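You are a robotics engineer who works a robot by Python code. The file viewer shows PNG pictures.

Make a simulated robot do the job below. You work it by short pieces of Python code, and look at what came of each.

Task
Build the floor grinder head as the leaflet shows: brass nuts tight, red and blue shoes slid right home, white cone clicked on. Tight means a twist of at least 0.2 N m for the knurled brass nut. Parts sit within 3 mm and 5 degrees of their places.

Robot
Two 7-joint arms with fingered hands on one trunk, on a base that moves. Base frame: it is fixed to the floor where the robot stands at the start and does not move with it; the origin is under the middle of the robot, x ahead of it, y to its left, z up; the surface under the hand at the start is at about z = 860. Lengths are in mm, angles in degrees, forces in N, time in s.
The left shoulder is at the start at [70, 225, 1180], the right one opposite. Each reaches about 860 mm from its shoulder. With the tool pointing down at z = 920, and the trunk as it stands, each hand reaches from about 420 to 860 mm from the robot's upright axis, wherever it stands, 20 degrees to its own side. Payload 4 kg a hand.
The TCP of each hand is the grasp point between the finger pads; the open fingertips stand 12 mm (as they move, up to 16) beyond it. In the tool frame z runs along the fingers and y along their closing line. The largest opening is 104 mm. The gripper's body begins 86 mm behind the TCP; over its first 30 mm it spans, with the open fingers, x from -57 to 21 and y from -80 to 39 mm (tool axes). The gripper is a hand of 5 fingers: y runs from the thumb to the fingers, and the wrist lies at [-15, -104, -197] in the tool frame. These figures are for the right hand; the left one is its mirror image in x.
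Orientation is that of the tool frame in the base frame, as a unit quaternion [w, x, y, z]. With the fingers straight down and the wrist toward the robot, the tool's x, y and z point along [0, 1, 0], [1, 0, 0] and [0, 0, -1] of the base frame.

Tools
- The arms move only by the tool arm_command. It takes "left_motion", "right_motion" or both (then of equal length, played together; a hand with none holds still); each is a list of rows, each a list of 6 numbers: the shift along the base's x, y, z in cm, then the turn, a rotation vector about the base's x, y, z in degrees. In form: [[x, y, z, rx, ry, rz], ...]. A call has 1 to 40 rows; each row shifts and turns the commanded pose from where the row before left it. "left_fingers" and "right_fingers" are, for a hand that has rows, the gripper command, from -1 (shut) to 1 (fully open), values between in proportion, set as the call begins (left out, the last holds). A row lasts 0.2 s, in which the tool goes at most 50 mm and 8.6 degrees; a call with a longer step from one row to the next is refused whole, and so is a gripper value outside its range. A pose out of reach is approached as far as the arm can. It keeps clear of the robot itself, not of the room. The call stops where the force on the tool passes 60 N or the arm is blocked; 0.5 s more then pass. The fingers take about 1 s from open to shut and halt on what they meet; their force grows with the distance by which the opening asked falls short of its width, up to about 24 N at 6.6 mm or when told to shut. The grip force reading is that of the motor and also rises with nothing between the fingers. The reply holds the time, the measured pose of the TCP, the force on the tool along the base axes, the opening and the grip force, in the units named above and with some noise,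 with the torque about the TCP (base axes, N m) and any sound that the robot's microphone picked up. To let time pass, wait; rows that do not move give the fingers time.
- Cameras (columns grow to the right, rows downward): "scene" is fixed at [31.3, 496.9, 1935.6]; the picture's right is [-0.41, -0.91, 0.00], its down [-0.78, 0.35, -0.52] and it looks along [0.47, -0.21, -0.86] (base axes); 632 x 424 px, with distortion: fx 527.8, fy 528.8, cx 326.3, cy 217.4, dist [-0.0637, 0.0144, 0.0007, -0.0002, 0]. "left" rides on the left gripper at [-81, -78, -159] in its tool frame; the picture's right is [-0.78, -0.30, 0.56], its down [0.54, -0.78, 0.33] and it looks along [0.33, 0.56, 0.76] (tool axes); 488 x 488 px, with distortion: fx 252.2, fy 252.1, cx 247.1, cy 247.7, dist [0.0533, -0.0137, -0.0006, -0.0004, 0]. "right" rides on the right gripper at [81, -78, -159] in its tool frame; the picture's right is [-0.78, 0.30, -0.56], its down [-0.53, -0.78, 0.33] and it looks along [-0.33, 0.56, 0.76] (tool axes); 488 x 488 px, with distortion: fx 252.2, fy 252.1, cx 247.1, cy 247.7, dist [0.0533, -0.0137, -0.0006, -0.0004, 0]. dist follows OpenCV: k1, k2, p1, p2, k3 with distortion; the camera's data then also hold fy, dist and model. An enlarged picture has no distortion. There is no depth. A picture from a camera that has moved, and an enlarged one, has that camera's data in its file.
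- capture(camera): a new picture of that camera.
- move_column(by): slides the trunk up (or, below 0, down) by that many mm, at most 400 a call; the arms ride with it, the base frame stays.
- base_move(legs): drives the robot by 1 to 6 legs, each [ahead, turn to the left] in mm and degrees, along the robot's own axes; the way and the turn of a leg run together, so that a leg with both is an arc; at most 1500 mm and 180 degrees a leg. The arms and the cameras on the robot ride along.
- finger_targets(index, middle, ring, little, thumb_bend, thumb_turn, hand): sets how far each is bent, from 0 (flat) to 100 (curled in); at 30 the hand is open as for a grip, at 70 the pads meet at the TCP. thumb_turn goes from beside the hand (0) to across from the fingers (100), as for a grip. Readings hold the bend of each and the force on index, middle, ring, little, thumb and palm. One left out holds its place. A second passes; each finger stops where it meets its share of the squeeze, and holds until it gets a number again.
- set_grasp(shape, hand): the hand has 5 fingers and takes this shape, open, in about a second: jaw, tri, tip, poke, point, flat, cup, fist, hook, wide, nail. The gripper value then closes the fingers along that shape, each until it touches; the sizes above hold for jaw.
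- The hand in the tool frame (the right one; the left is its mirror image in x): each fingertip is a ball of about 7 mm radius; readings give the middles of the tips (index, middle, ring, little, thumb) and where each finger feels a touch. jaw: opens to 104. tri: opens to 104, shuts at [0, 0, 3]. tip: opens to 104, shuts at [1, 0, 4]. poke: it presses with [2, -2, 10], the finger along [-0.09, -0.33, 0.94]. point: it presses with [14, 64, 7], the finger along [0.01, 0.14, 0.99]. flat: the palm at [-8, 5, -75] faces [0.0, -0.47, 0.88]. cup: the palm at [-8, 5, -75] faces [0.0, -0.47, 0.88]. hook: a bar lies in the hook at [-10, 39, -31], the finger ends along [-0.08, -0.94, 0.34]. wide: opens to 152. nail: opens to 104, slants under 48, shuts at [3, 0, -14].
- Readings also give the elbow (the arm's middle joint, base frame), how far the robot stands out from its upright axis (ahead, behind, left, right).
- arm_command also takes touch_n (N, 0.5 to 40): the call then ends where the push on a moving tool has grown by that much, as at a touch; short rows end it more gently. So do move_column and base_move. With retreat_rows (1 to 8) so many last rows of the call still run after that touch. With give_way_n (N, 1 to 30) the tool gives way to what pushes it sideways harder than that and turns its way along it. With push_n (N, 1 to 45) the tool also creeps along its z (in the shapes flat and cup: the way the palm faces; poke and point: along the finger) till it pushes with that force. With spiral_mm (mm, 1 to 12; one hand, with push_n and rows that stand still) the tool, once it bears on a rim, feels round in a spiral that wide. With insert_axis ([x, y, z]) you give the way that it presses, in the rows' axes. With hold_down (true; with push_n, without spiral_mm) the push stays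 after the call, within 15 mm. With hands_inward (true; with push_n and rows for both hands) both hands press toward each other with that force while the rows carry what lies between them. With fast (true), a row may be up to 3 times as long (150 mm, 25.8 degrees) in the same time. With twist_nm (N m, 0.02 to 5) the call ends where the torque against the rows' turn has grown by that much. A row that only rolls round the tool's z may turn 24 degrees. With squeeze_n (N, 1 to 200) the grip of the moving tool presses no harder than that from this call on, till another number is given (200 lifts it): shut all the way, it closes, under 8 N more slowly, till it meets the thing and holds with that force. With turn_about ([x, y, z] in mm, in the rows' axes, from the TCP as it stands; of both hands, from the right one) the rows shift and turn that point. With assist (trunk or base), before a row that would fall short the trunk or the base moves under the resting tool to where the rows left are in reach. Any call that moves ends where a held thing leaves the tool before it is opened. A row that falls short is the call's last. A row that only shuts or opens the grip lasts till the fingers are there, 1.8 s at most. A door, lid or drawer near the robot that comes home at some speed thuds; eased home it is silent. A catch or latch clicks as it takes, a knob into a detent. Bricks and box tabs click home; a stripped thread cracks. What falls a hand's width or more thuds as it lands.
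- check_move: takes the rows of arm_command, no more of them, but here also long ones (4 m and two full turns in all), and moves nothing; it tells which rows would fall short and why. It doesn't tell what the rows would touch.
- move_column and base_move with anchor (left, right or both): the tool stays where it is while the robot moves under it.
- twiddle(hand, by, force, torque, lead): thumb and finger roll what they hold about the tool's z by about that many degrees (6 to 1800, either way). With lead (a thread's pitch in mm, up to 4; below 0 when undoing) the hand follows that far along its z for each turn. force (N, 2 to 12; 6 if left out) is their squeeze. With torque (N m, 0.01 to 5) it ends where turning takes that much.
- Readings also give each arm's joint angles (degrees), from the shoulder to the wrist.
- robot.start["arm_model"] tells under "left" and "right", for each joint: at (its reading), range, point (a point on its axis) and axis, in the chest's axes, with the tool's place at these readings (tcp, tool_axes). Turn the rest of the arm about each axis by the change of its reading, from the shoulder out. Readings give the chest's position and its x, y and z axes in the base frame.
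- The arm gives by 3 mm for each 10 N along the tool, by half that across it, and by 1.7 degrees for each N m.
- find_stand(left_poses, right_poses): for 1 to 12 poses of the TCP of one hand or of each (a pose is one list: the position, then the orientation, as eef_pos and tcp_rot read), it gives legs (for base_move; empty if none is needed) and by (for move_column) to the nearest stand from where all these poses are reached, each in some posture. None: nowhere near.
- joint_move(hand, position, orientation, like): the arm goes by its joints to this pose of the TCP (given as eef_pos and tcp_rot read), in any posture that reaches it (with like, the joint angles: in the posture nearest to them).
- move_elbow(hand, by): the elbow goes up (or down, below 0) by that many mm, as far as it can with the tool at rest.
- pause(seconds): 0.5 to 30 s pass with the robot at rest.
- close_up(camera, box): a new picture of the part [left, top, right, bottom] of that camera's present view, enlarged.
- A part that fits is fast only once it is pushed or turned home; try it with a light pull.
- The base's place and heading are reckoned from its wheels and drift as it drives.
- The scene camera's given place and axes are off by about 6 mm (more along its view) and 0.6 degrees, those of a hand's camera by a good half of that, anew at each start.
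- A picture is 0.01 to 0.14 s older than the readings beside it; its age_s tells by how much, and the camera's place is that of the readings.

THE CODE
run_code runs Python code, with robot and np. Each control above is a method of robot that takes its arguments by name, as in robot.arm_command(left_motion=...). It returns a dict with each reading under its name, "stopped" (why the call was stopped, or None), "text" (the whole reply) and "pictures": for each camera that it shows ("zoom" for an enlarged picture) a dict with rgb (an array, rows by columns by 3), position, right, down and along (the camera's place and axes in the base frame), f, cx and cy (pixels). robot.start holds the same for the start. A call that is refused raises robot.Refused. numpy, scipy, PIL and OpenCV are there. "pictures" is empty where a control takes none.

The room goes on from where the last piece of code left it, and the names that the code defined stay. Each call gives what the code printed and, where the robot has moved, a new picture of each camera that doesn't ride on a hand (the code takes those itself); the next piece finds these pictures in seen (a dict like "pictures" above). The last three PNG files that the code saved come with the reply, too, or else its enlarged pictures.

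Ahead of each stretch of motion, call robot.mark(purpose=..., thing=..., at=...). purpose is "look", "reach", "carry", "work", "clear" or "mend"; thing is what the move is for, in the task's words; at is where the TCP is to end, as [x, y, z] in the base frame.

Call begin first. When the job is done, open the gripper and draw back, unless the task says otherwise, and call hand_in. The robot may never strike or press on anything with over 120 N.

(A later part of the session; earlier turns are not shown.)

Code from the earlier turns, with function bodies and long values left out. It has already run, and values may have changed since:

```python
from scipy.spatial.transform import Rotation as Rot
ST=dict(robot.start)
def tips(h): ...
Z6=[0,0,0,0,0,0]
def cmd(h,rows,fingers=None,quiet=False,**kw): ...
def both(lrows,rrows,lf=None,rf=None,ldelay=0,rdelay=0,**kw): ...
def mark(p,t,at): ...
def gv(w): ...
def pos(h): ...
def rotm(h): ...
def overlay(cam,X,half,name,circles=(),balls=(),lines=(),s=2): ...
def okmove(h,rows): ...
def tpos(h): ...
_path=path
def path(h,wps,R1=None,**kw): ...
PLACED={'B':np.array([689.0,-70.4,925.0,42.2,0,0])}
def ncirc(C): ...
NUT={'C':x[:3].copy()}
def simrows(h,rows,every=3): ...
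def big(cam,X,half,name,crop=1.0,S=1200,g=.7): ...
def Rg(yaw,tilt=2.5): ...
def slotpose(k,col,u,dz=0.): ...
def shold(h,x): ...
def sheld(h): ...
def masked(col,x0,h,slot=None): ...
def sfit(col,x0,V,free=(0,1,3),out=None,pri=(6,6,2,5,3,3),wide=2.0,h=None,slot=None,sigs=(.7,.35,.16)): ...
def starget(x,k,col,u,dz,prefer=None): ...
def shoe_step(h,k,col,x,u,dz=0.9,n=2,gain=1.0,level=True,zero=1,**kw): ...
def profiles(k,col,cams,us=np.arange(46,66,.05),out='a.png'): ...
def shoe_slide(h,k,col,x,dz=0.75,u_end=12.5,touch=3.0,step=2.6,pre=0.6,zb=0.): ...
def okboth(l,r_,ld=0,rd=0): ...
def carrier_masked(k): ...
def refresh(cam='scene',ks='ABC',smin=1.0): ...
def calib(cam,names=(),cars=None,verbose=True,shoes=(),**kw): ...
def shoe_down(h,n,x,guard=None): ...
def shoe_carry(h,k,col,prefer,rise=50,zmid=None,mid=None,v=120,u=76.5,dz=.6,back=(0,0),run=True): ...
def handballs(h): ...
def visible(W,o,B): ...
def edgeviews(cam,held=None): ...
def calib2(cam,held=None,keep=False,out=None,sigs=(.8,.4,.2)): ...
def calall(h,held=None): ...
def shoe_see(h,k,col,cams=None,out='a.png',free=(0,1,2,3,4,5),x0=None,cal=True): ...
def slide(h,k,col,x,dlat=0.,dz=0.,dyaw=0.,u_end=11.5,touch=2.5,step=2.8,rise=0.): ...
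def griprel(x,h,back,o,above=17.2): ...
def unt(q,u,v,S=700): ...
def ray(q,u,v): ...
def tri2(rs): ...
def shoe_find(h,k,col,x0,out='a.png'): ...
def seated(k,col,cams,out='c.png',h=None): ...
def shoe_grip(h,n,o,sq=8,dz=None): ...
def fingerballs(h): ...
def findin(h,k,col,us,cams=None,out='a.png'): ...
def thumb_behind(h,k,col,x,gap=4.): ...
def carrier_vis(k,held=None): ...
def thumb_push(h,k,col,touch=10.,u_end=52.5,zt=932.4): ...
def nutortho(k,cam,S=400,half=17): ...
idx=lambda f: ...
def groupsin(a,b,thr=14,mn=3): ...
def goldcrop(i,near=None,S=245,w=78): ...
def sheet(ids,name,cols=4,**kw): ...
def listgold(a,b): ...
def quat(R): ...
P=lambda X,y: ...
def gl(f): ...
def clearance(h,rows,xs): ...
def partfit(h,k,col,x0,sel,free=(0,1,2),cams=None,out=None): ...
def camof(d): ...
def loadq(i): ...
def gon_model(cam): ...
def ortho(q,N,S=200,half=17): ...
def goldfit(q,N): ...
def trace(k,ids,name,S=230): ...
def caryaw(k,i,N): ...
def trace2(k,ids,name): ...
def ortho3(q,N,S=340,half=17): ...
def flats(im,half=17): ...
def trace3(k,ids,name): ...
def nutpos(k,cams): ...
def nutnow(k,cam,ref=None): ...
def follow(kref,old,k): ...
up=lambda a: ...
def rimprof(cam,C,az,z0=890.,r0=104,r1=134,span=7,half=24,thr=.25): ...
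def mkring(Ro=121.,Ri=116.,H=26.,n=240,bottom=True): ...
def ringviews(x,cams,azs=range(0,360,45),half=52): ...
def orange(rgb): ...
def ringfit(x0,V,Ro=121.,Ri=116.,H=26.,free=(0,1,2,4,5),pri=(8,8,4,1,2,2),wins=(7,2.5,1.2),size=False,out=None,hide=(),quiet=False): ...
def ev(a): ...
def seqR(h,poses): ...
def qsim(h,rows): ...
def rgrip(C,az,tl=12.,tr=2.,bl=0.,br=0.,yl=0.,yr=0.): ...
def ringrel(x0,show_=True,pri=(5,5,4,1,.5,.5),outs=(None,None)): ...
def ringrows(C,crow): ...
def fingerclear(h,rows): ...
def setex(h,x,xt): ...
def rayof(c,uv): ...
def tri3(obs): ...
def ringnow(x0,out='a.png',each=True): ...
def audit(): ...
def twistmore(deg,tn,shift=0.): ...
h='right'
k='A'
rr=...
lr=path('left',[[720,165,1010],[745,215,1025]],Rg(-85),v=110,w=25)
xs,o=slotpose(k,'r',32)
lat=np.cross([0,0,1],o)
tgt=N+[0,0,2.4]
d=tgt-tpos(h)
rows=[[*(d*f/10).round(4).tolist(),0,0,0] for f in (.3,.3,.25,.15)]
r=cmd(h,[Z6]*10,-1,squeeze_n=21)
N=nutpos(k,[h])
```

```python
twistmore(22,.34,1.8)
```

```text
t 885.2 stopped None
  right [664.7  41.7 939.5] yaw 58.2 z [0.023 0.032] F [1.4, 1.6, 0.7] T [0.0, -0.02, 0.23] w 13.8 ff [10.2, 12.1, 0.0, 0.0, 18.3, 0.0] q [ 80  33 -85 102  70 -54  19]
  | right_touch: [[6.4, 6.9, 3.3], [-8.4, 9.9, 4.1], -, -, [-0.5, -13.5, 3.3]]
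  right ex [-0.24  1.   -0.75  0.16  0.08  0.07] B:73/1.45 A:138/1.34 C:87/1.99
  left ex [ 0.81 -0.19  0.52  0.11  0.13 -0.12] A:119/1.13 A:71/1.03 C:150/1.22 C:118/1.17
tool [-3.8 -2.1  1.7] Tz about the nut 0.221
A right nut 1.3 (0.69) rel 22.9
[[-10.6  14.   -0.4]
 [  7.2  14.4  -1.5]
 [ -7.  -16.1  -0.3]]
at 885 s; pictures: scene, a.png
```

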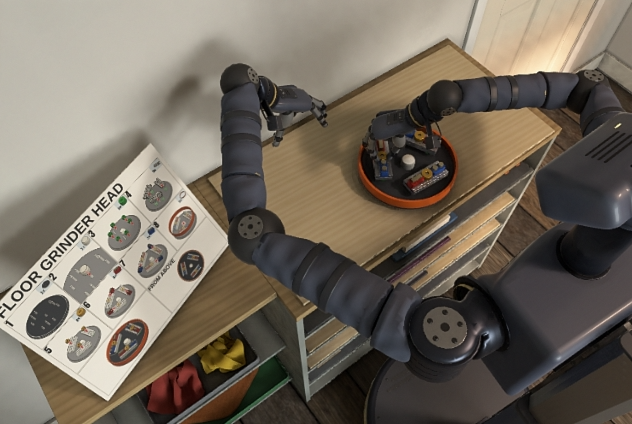

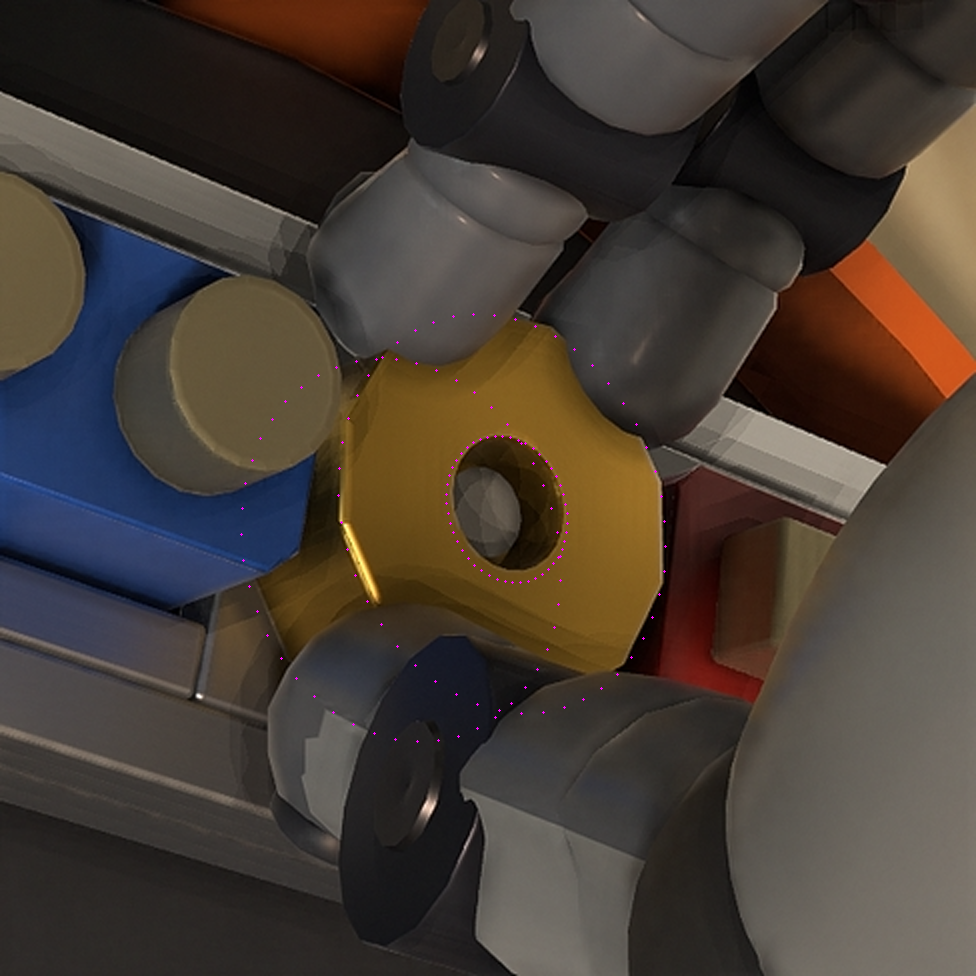

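```python
twistmore(8,.12,0.)
```

```text
t 886.4 stopped None
  right [664.7  41.9 939.5] yaw 50.1 z [0.026 0.032] F [0.3, 1.1, 0.0] T [0.01, -0.04, 0.23] w 13.7 ff [12.1, 11.5, 0.1, 0.0, 19.7, 0.0] q [ 79  33 -85 104  62 -57  32]
  | right_touch: [[6.2, 7.2, 3.4], [-7.4, 10.9, 4.4], -, -, [-2.3, -13.7, 2.9]]
  right ex [-0.26  1.07 -0.64  0.21  0.08 -0.04] B:58/1.39 A:139/1.34 C:79/1.87
  left ex [ 0.8   0.09  0.35  0.09  0.15 -0.11] A:120/1.12 A:76/1.04 C:150/1.25 C:118/1.17
tool [-3.8 -1.4  1.8] Tz about the nut 0.227
A right nut 1.5 (0.67) rel 23.1
[[ -8.8  14.6  -0.3]
 [  8.8  12.5  -1.5]
 [ -6.4 -15.5  -1.1]]
at 886 s; pictures: scene, a.png
```

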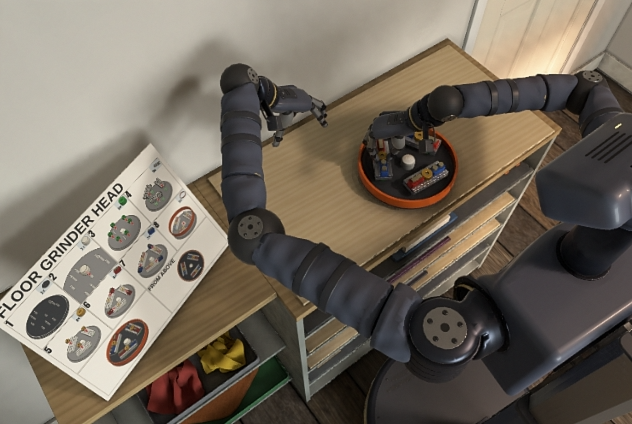

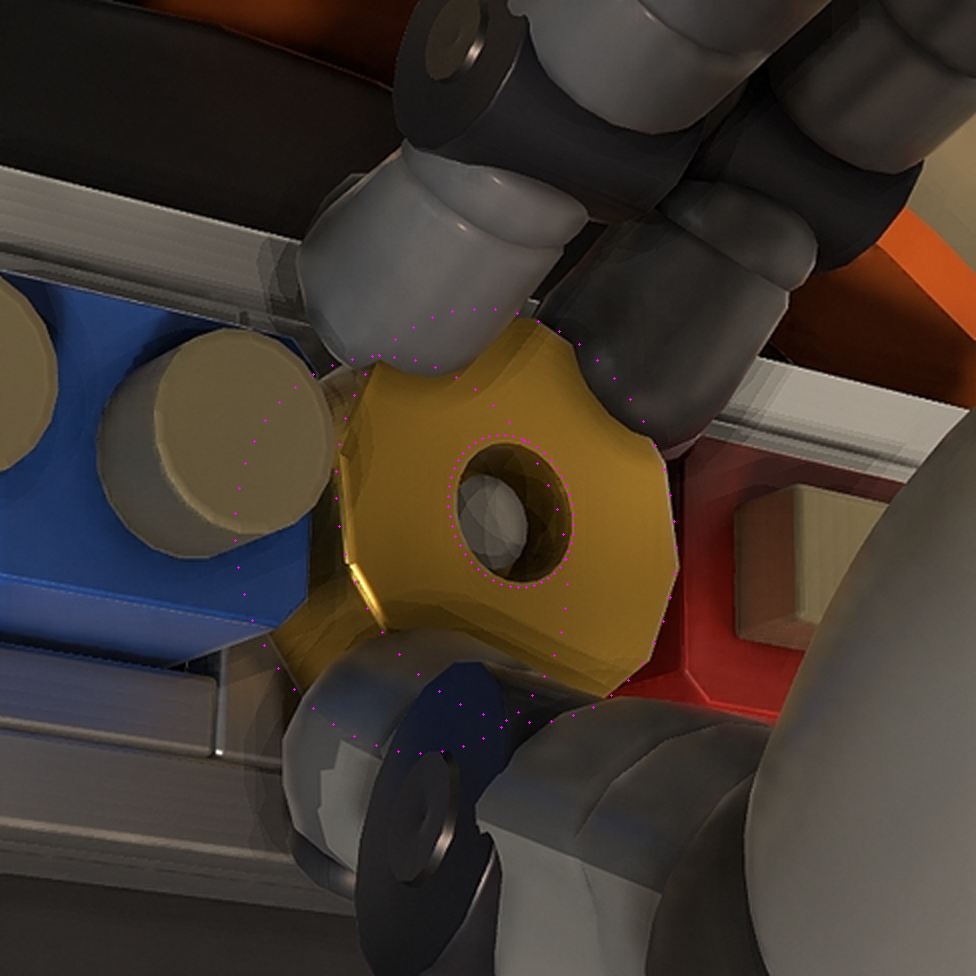

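```python
Ts=[];Fs=[];tt=[]
for i in range(12):
    r=robot.capture(camera='right'); Ts.append(r['right_torque']); Fs.append(r['right_force']); tt.append(r['t'])
print(np.array(Ts)[:,2],np.mean(Ts,0).round(3),np.mean(Fs,0).round(2),tt)
print(r['right_fingertips'],r['right_finger forces'],r.get('right_touch'))
seated('A','r',['right','left'],h='right',out='c.png'); seated('A','b',['right','left'],h='right',out='d.png')
refresh('scene','BC'); nutnow('A','right'); nutnow('A','left'); nutnow('C','right'); nutnow('C','left')
```

```text
Traceback (most recent call last):
  File "code300", line 3, in <module>
    r=robot.capture(camera='right'); Ts.append(r['right_torque']); Fs.append(r['right_force']); tt.append(r['t'])
                                               ~^^^^^^^^^^^^^^^^
KeyError: 'right_torque'
at 886 s; pictures: none, as the robot has not moved
```

```python
print(ST['right_fingertips'],ST['right_finger forces'])
seated('A','r',['right','left'],h='right',out='c.png'); seated('A','b',['right','left'],h='right',out='d.png')
refresh('scene','BC'); nutnow('A','right'); nutnow('A','left'); nutnow('C','right'); nutnow('C','left')
big('left',N,30,'e.png',S=900)
```

```text
[[9.1, 9.7, 2.6], [-8.3, 13.2, 3.9], [-25.0, -3.8, -66.1], [-37.1, -5.2, -71.3], [-2.6, -18.1, 2.2]] [12.1, 11.5, 0.1, 0.0, 19.7, 0.0]
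A r ['right', 'left'] short of home -0.44 lat -0.24 z 1.32 yaw -0.1 score 0.59
A b ['right', 'left'] short of home 0.10 lat -0.20 z 1.10 yaw -0.7 score 0.93
  refresh B scene [-0.08 -0.05 -0.05] 0.9 not taken
  refresh C scene [-0.06  0.07  0.  ] 1.54 
A right nut 1.5 (0.67) rel 23.1
A left nut 22.3 (0.04) rel 13.9
Traceback (most recent call last):
  File "code301", line 3, in <module>
    refresh('scene','BC'); nutnow('A','right'); nutnow('A','left'); nutnow('C','right'); nutnow('C','left')
                                                                    ~~~~~~^^^^^^^^^^^^^
  File "code242", line 4, in nutnow
    q=Q(look(cam,NUT[k],20),cam); N,s=goldfit(q,NUT[k]); im=ortho3(q,N); a,c=flats(im); print(k,cam,'nut %.1f (%.2f)'%(a,c),'rel %.1f'%((a-PLACED[k][3])%30)); return (255*(im/255.)**.7).astype(np.uint8)
  File "code38", line 3, in Q
    def Q(z,cam): return corr(z,cam,extra=EX[cam])
                         ~~~~^^^^^^^^^^^^^^^^^^^^^
  File "code10", line 27, in corr
    A=np.array([p['right'],p['down'],p['along']],float).T
                ~^^^^^^^^^
TypeError: 'NoneType' object is not subscriptable
at 886 s; pictures: c.png, d.png
```

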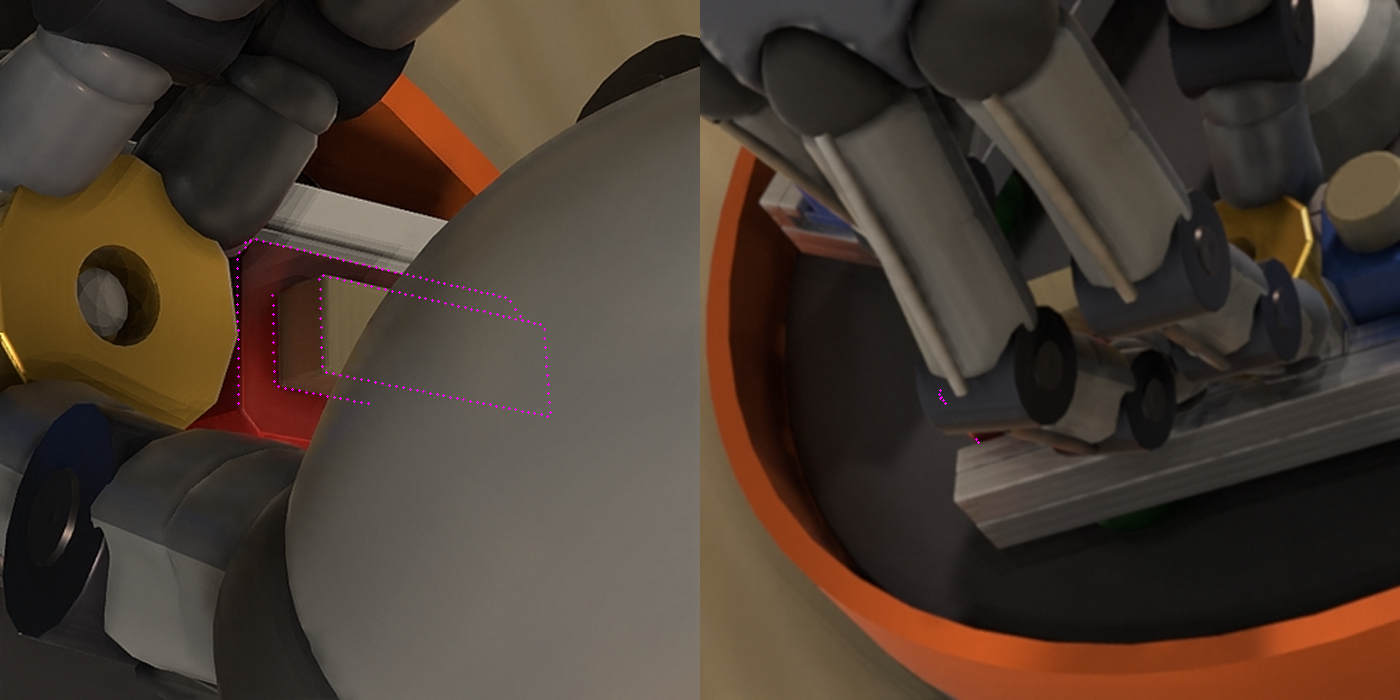

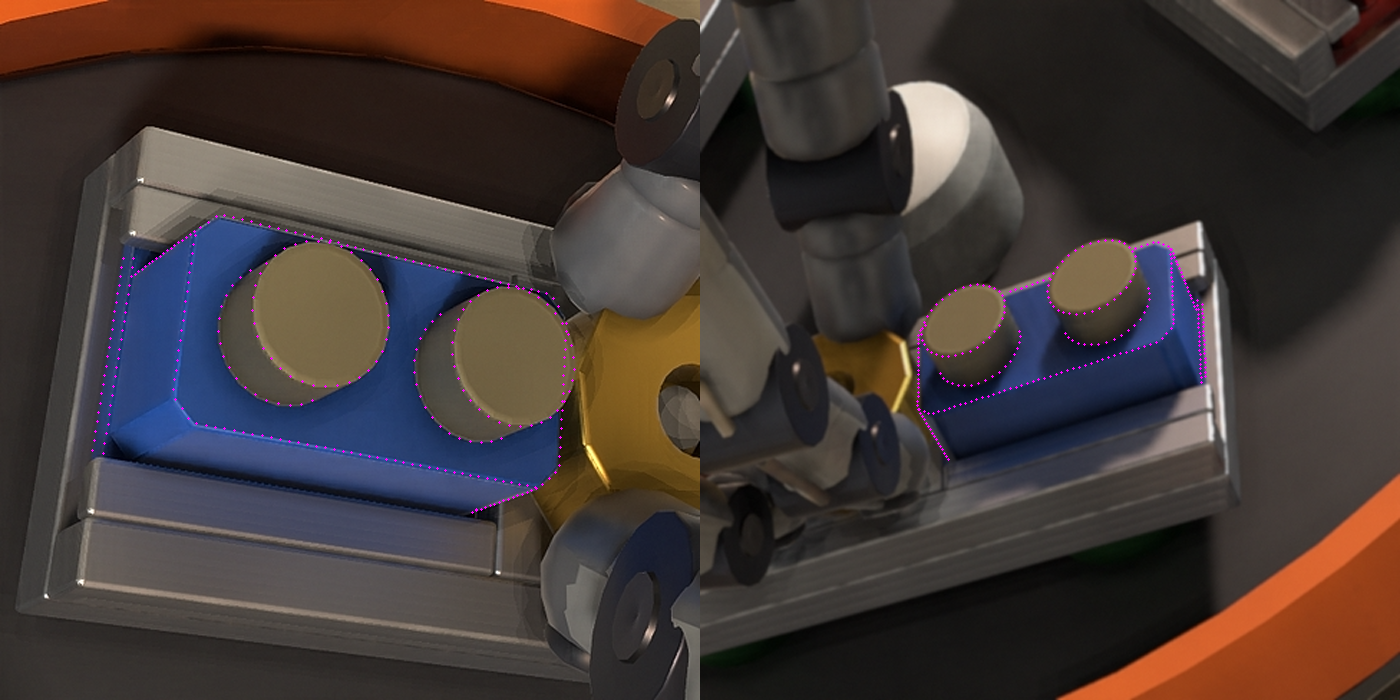

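```python
pA=tpos(h).copy()
rows=[[0,0,0,0,0,4.],[0,0,0.02,0,0,4.],[0,0,.1,0,0,3.],[0,0,.3,0,0,1.],[0,0,.6,0,0,0],[0,0,.8,0,0,-1.]]
R_=Rot.from_rotvec([0,0,11],degrees=True).as_matrix()@rotm(h); p_=pA+[0,0,18.2]
NC=np.array([*PLACED['C'][:2],936.85])+[0.1,.1,0]; yC=PLACED['C'][3]+90+11.5
rr=_path(h,[np.array([*(p_[:2]*.55+NC[:2]*.45),972]),NC+[0,0,27],NC+[0,0,10]],Rg(yC),v=80,w=25,rfrac=(0,.8),p0=p_,R0_=R_)
fingerclear(h,rows+rr); simrows(h,rows+rr); okmove(h,rows+rr)
mark('clear','brass nut A',p_)
r=cmd(h,rows,gv(36))
calall(h); nutnow('A','right')
```

```text
right -5Anut -4Anut -4Anut -2Anut 3Anut 9Astud 10Astud 15Astud 23Astud 33Cstud 20Cstud 17Cstud 14Cstud 5Cstud -3Cstud
2 [ 80  33 -85 101  73 -53  14] elbow [ 511. -351. 1127.]
5 [ 81  33 -84 101  75 -54  14] elbow [ 512. -351. 1136.]
8 [ 83  38 -84 114  61 -62  40] elbow [ 501. -375. 1145.]
11 [ 82  42 -85 131  48 -80  71] elbow [ 487. -395. 1142.]
14 [ 79  42 -87 133  43 -83  77] elbow [ 487. -393. 1129.]
t 888.1 stopped None
  right [666.1  42.3 956. ] yaw 60.7 z [0.02  0.033] F [0.2, 0.2, 0.4] T [-0.03, 0.03, -0.02] w 38.0 ff [0.0, 0.0, 0.0, 0.1, 0.0, 0.0] q [ 81  33 -84 101  74 -54  14]
  right ex [-1.65  0.13  0.38  0.12 -0.08  0.  ] B:85/1.45 A:150/1.36 A:46/1.80 C:90/1.99
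  left ex [ 0.5   0.27  0.38  0.07  0.06 -0.13] A:122/1.09 A:71/1.16 C:150/1.24 C:118/1.17
A right nut 2.1 (0.68) rel 23.7
at 888 s; pictures: scene, 5338_zoom.png, 5339_zoom.png, 5340_zoom.png
```

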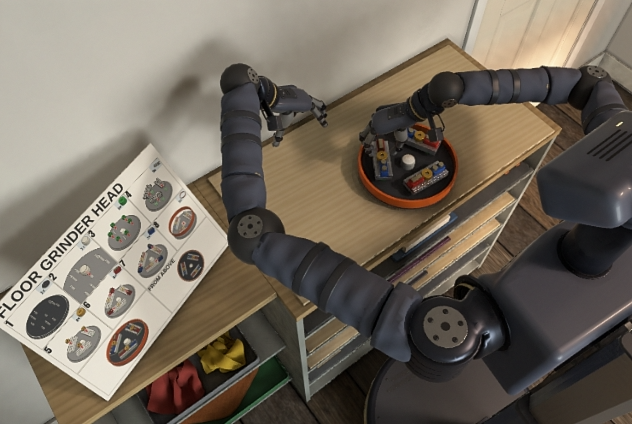

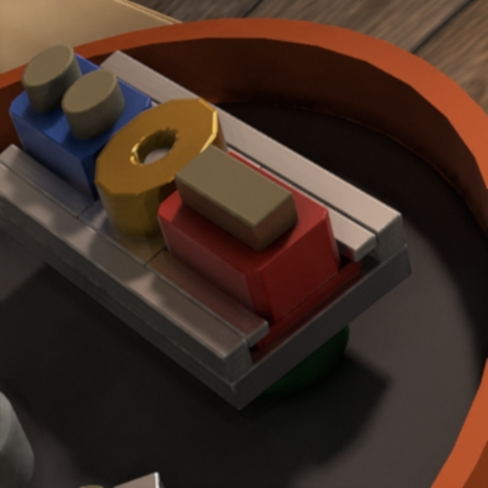

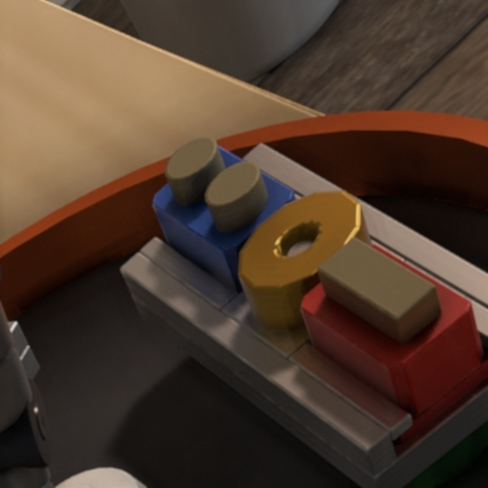

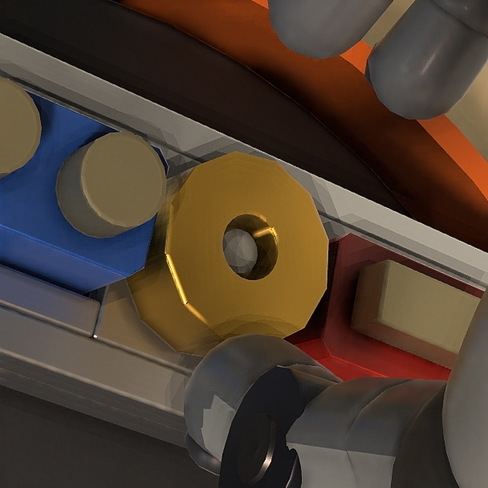

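```python
k='C'
p_=tpos(h)
rr=path(h,[np.array([*(p_[:2]*.6+NC[:2]*.4),970]),NC+[0,0,25],NC+[0,0,10]],Rg(yC),v=70,w=22,rfrac=(0,.8))
tw=[[0,0,-.8,0,0,0]]+[[0,0,0,0,0,-8]]*4
fingerclear(h,rr); simrows(h,rr+tw); print(robot.check_move(right_motion=rr+tw)['text'])
print([j['range'] for j in robot.start['arm_model']['right']['joints']] if 'joints' in robot.start['arm_model']['right'] else robot.start['arm_model']['right'])
```

```text
right 14Astud 13Astud 17Astud 19Astud 19Cstud 15Cstud 17Cstud 17Cstud 11Cnut 6Cnut
2 [ 82  37 -84 112  62 -61  37] elbow [ 502. -371. 1146.]
5 [ 81  41 -85 128  49 -76  66] elbow [ 488. -393. 1143.]
8 [ 79  41 -86 133  44 -83  77] elbow [ 487. -393. 1134.]
11 [ 77  38 -87 132  39 -90  85] elbow [ 494. -378. 1121.]
14 [  75   29  -86  128   40 -110  106] elbow [ 515. -327. 1106.]
every row is in reach
right fingertips at the last pose, as now bent (base frame): [[604.0, -28.0, 936.0], [600.0, -46.0, 936.0], [563.0, -55.0, 994.0], [558.0, -65.0, 1001.0], [552.0, -26.0, 935.0]]
{'at': [106.86, 26.4, -71.18, 103.58, -105.58, 103.06, -107.56], 'range': [[-66.0, 170.0], [-23.0, 147.0], [-147.0, 147.0], [2.0, 144.0], [-164.0, 164.0], [-115.0, 115.0], [-172.0, 172.0]], 'point': [[69.8, -155.2, 0.1], [69.8, -225.2, 0.0], [154.7, -269.2, 25.8], [358.9, -355.0, 94.4], [386.8, -267.6, 137.0], [407.8, -71.8, 212.4], [440.8, -71.8, 168.5]], 'axis': [[0.0, -1.0, -0.0002], [0.2902, 0.0002, -0.957], [0.8572, -0.4447, 0.2598], [-0.4119, -0.289, 0.8642], [0.0993, 0.9285, 0.3579], [-0.7619, 0.3023, -0.5729], [0.6011, 0.0003, -0.7992]], 'slides': [False, False, False, False, False, False, False], 'tcp': [512.0, -56.7, 15.1], 'tool_axes': [[0.0003, 1.0, 0.0006], [1.0, -0.0003, -0.0009], [-0.0009, 0.0006, -1.0]]}
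at 888 s; pictures: scene
```

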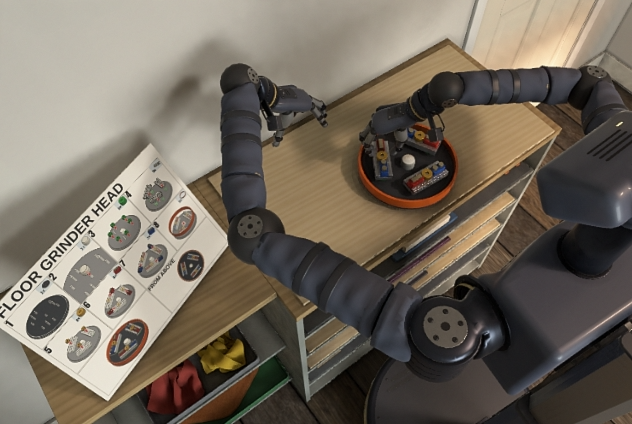

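```python
mark('reach','brass nut C (check tightness)',NC+[0,0,10])
r=cmd(h,rr)
calall('right'); N=nutpos(k,['right']); NUT[k]=N.copy(); print(N, 'tool', (rotm(h).T@(N-tpos(h))).round(1)); nutnow(k,'right')
overlay('right',N,35,'a.png',circles=ncirc(N))
xs,o=slotpose(k,'b',32); lat=np.cross([0,0,1],o)
print('o',o, 'tool x',rotm(h)[:,0])
print(((tips(h)-pos(h)+tpos(h)-N)@np.stack([o,lat,[0,0,1]],1))[[0,1,4]].round(1))
for c in ('right','left'):
    try: nutnow('A',c)
    except Exception as e: pass
```

```text
t 890.5 stopped None
  right [578.2 -31.4 947.7] yaw 20.0 z [0.04  0.023] F [0.3, -0.1, 0.0] T [0.02, 0.02, -0.01] w 38.0 ff [0.0, 0.1, 0.1, 0.0, 0.0, 0.1] q [ 80  42 -87 133  43 -82  77]
  right ex [-1.84  0.07  0.76  0.07 -0.05  0.06] B:36/1.25 A:150/1.60 A:117/1.54 C:115/1.69 C:28/1.67
  left ex [ 0.09  0.33  0.56  0.06  0.03 -0.05] B:74/1.07 B:120/0.98 A:122/1.14 A:84/1.17 C:150/1.22 C:55/1.44
[576.38742063 -31.18507507 936.85      ] tool [-0.2 -0.7 11.6]
C right nut 18.7 (0.67) rel 10.4
o [ 0.14320693 -0.98969277  0.        ] tool x [-0.34208917  0.93963853  0.00737818]
[[-13.5  23.    8.3]
 [  3.9  26.8   8.7]
 [  5.9 -25.    7.4]]
A right nut 2.5 (0.67) rel 24.1
A left nut 2.3 (0.65) rel 23.9
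at 890 s; pictures: scene, a.png
```

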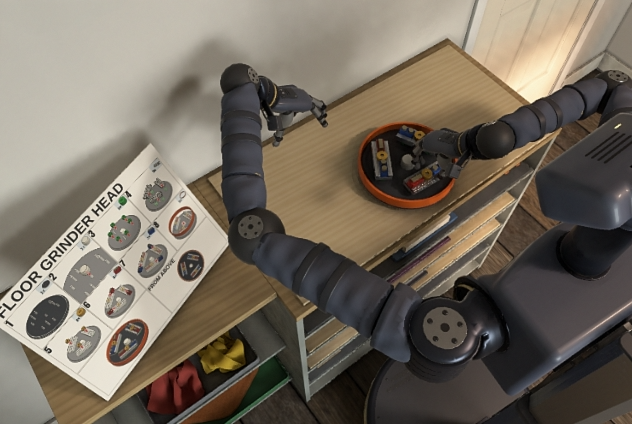

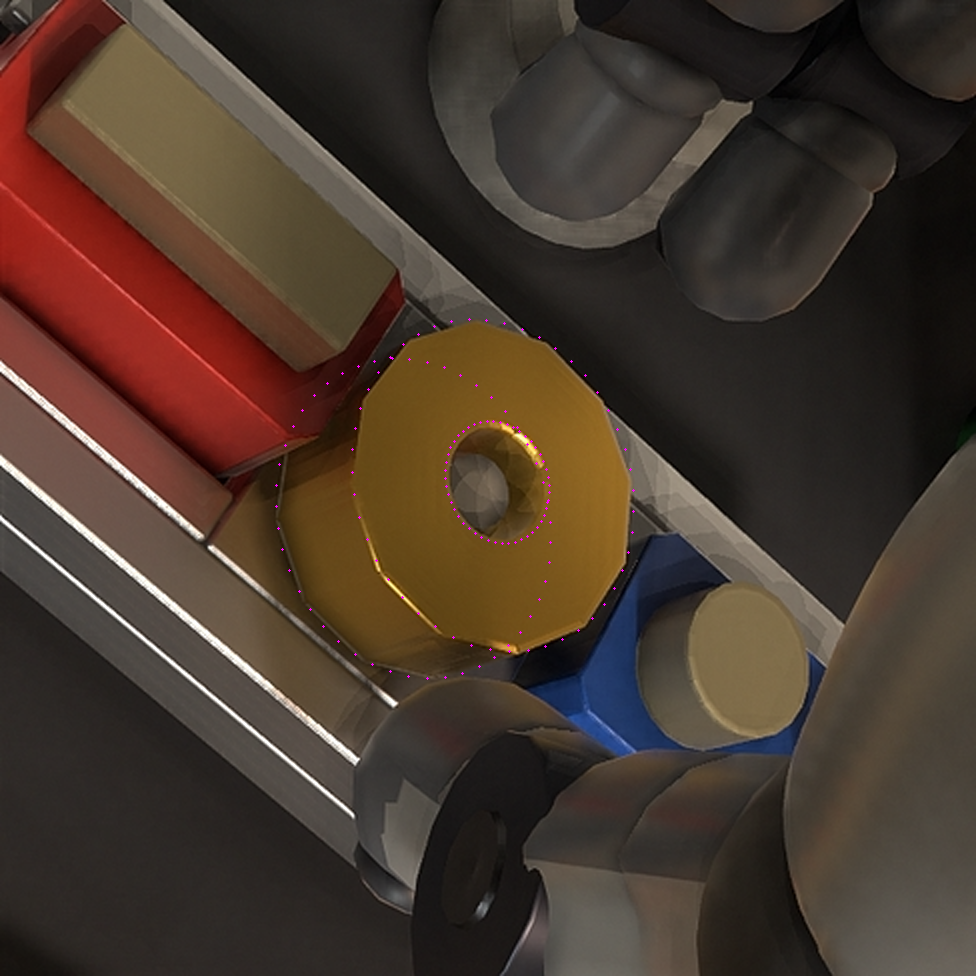

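```python
tgt=N+[0,0,2.1]; d=tgt-tpos(h); d[:2]*=.7; print(d)
mark('reach','brass nut C',tgt)
rows=[[*(d*f/10).round(4).tolist(),0,0,0] for f in (.3,.3,.25,.15)]
r=cmd(h,rows+[Z6]*2,touch_n=3)
calall(h); N=nutpos(k,[h]); print('tool',(rotm(h).T@(N-tpos(h))).round(1), tpos(h)); nutnow(k,h)
overlay(h,N,35,'a.png',circles=ncirc(N))
print(((tips(h)-pos(h)+tpos(h)-N)@np.stack([o,lat,[0,0,1]],1))[[0,1,4]].round(1))
```

```text
[-0.11806258 -0.12179223 -9.55165671]
t 891.8 stopped None
  right [577.4 -31.4 938.7] yaw 20.0 z [0.039 0.022] F [0.6, 0.4, -0.2] T [0.0, 0.03, 0.0] w 38.0 ff [0.0, 0.0, 0.1, 0.0, 0.0, 0.1] q [ 78  42 -88 132  42 -82  77]
  | left_mean force: [-0.23, 0.41, -0.1]
  | right_mean force: [-0.03, -0.29, 0.38]
  right ex [-0.86 -0.19 -1.11  0.03 -0.05  0.04] A:150/1.60 A:99/1.54 C:115/1.62
  left ex [ 0.55  0.13  0.73  0.    0.09 -0.1 ] B:67/1.09 B:120/0.99 A:122/1.11 A:84/1.17 C:141/1.18 C:45/1.44
tool [ 0.3 -0.3  0.8] [576.70014987 -31.42762297 937.6579802 ]
C right nut 19.0 (0.65) rel 10.7
[[-13.1  23.1  -2.6]
 [  4.2  27.   -2.1]
 [  6.3 -24.9  -3.5]]
at 892 s; pictures: scene, a.png
```

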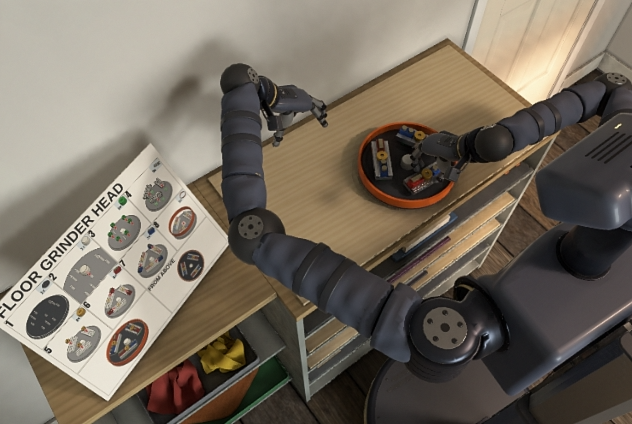

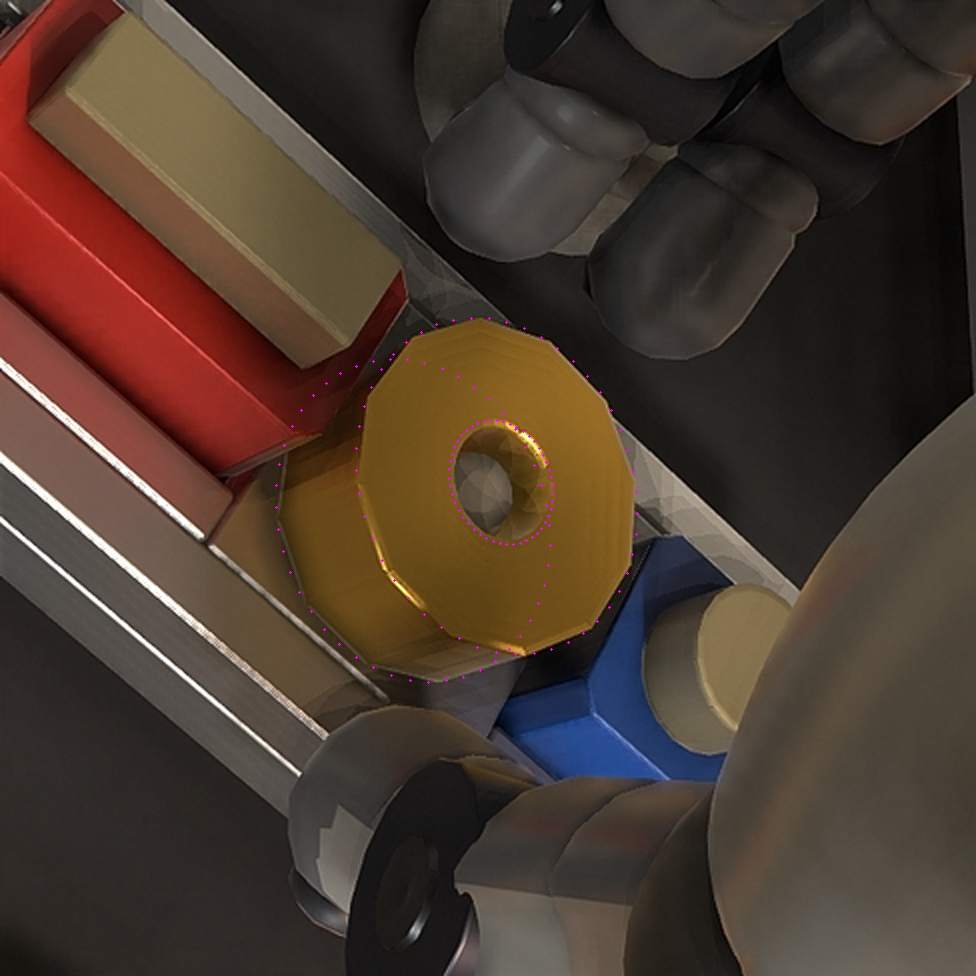

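```python
mark('work','brass nut C: tighten',tpos(h)+[0,0,1])
r=cmd(h,[[0,0,.05,0,0,0],[0,0,.04,0,0,0]]+[Z6]*8,-1,squeeze_n=21)
calall(h); N=nutpos(k,[h]); print('tool',(rotm(h).T@(N-tpos(h))).round(1), tpos(h)); nutnow(k,h)
overlay(h,N,30,'a.png',circles=ncirc(N))
print(((tips(h)-pos(h)+tpos(h)-N)@np.stack([o,lat,[0,0,1]],1))[[0,1,4]].round(1)); nutnow('A','left');
```

```text
t 894.8 stopped None
  right [577.  -31.2 938.6] yaw 20.0 z [0.039 0.022] F [-0.2, -1.6, -0.8] T [-0.01, -0.02, 0.0] w 16.5 ff [11.2, 7.9, 0.1, 0.1, 19.5, 0.1] q [ 78  42 -88 132  42 -82  78]
  | left_mean force: [0.29, -0.07, 0.04]
  | right_mean force: [0.72, -1.11, -0.04]
  | right_touch: [[8.8, 11.6, 3.8], [-7.7, 9.0, 3.0], -, -, [-0.2, -12.1, 2.9]]
  right ex [-0.79 -0.42 -0.76  0.1  -0.01  0.05] A:150/1.61 A:99/1.49 C:109/1.66 C:55/1.19
  left ex [ 0.42 -0.05  1.08  0.05  0.1  -0.06] B:79/1.11 B:120/0.99 A:122/1.11 A:84/1.18 C:146/1.19 C:34/1.31
tool [-0.  -0.5  0.9] [576.28521415 -31.24649464 937.7771617 ]
C right nut 18.4 (0.65) rel 10.1
[[-11.5  13.8  -2.3]
 [  6.7  14.5  -1.7]
 [  3.3 -16.2  -1.9]]
A left nut 2.1 (0.65) rel 23.7
at 895 s; pictures: scene, a.png
```

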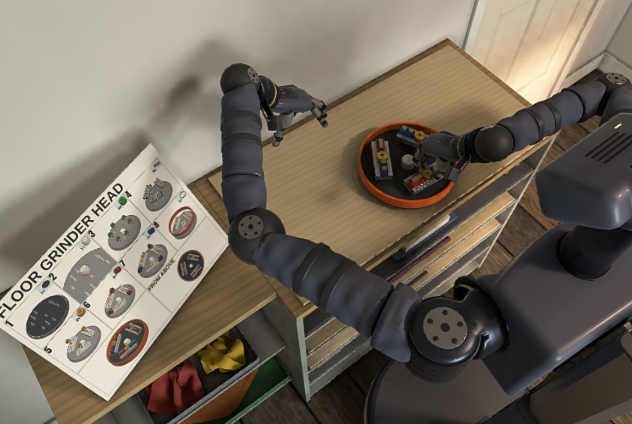

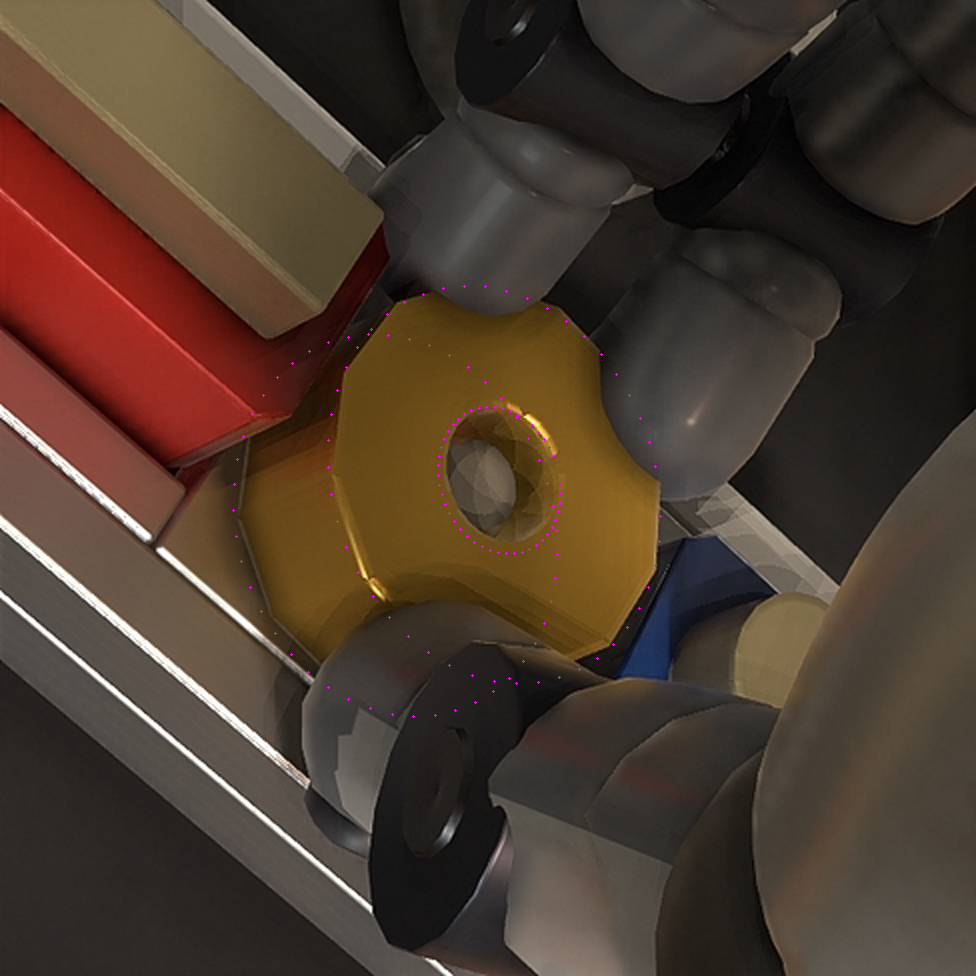

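```python
twistmore(24,.34,2.0); nutnow('A','left'); print(ST['right_fingertips'])
```

```text
t 898.7 stopped None
  right [577.  -30.6 938.2] yaw -3.5 z [ 0.044 -0.001] F [0.2, -4.1, -0.2] T [-0.02, 0.0, 0.33] w 15.0 ff [11.7, 9.6, 0.0, 0.0, 23.2, 0.0] q [  77   32  -87  130   40 -103  100]
  | right_touch: [[6.4, 8.8, 2.7], [-8.9, 10.1, 3.6], -, -, [-1.9, -13.6, 2.9]]
  right ex [-0.42 -0.58  0.14  0.23  0.01  0.12] B:62/1.26 A:145/1.53 A:118/1.57 C:139/1.65 C:26/1.25
  left ex [ 0.18 -0.2   1.15  0.06  0.1  -0.03] B:79/1.12 B:120/0.99 A:122/1.09 A:84/1.14 C:149/1.13 C:40/1.29
tool [-1.  -0.3  1.1] Tz about the nut 0.329
C right nut 16.4 (0.71) rel 8.1
[[ -6.9  15.1  -2.6]
 [ 11.5  11.6  -1.9]
 [ -0.6 -17.3  -1.4]]
A left nut 2.1 (0.65) rel 23.6
[[8.8, 13.0, 4.3], [-10.0, 13.3, 3.6], [-24.9, -5.2, -65.8], [-36.9, -6.1, -71.1], [-4.0, -17.4, 1.8]]
at 899 s; pictures: scene, a.png
```

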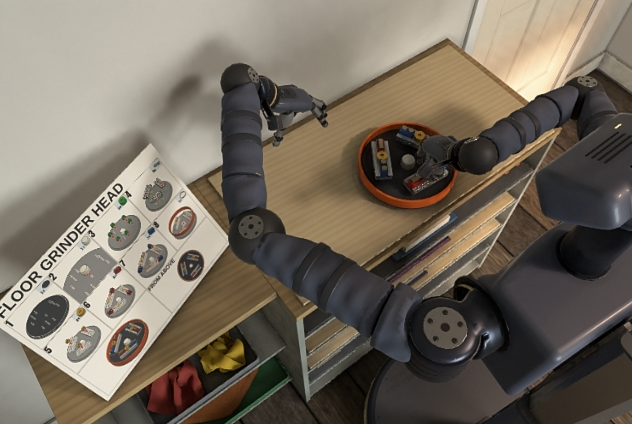

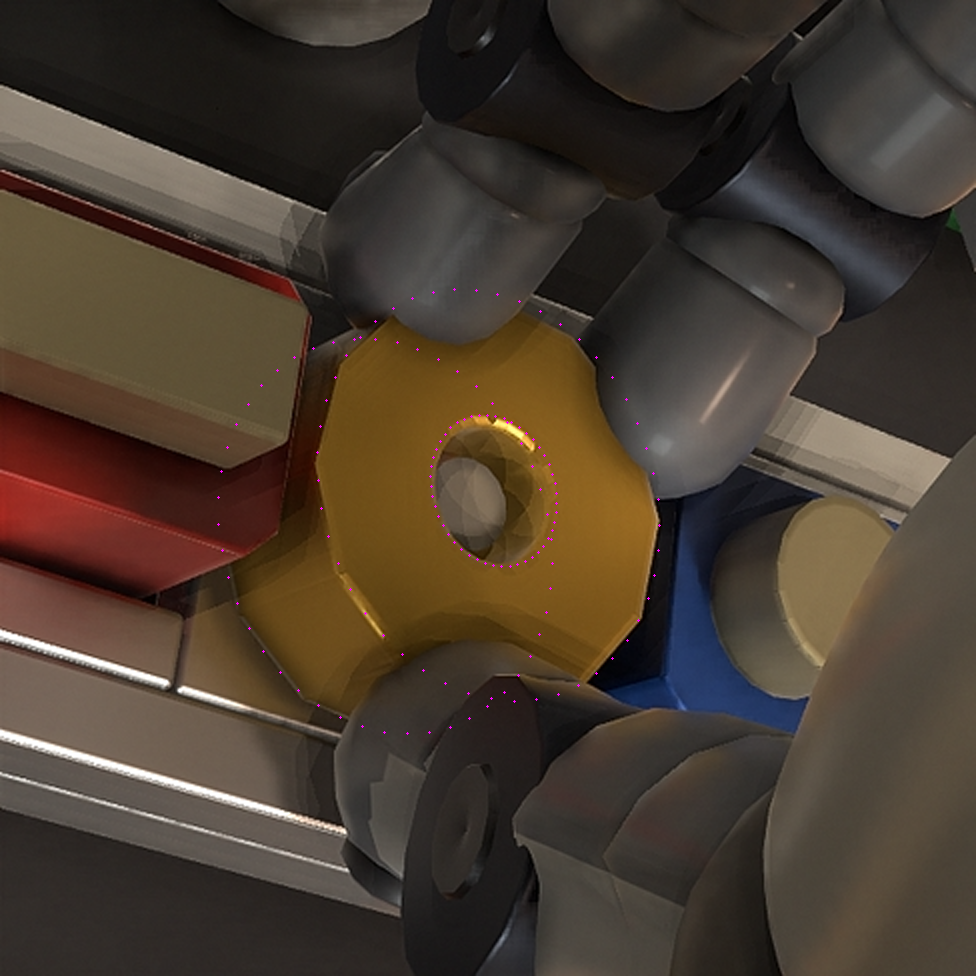

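```python
seated('C','b',['right','left'],h='right',out='c.png'); seated('C','r',['right','left'],h='right',out='d.png'); refresh('scene','AB')
for kk in 'AB':
    for c in ('left','right'):
        try: nutnow(kk,c)
        except Exception: pass
big('left',slotpose('C','b',32)[0][:3]+[0,0,15],35,'e.png',S=900);
```

```text
C b ['right', 'left'] short of home 1.41 lat -0.71 z 0.99 yaw -0.3 score 0.75
C r ['right', 'left'] short of home -0.04 lat -0.56 z 0.85 yaw -0.1 score 0.93
  refresh A scene [-0.01 -0.01 -0.06] 1.54 
  refresh B scene [ 0.34  0.18 -0.07] 0.84 not taken
A left nut 2.0 (0.65) rel 23.7
A right nut 2.5 (0.71) rel 24.2
B left nut 22.5 (0.55) rel 15.3
B right nut 22.8 (0.83) rel 15.6
at 899 s; pictures: c.png, d.png, e.png
```

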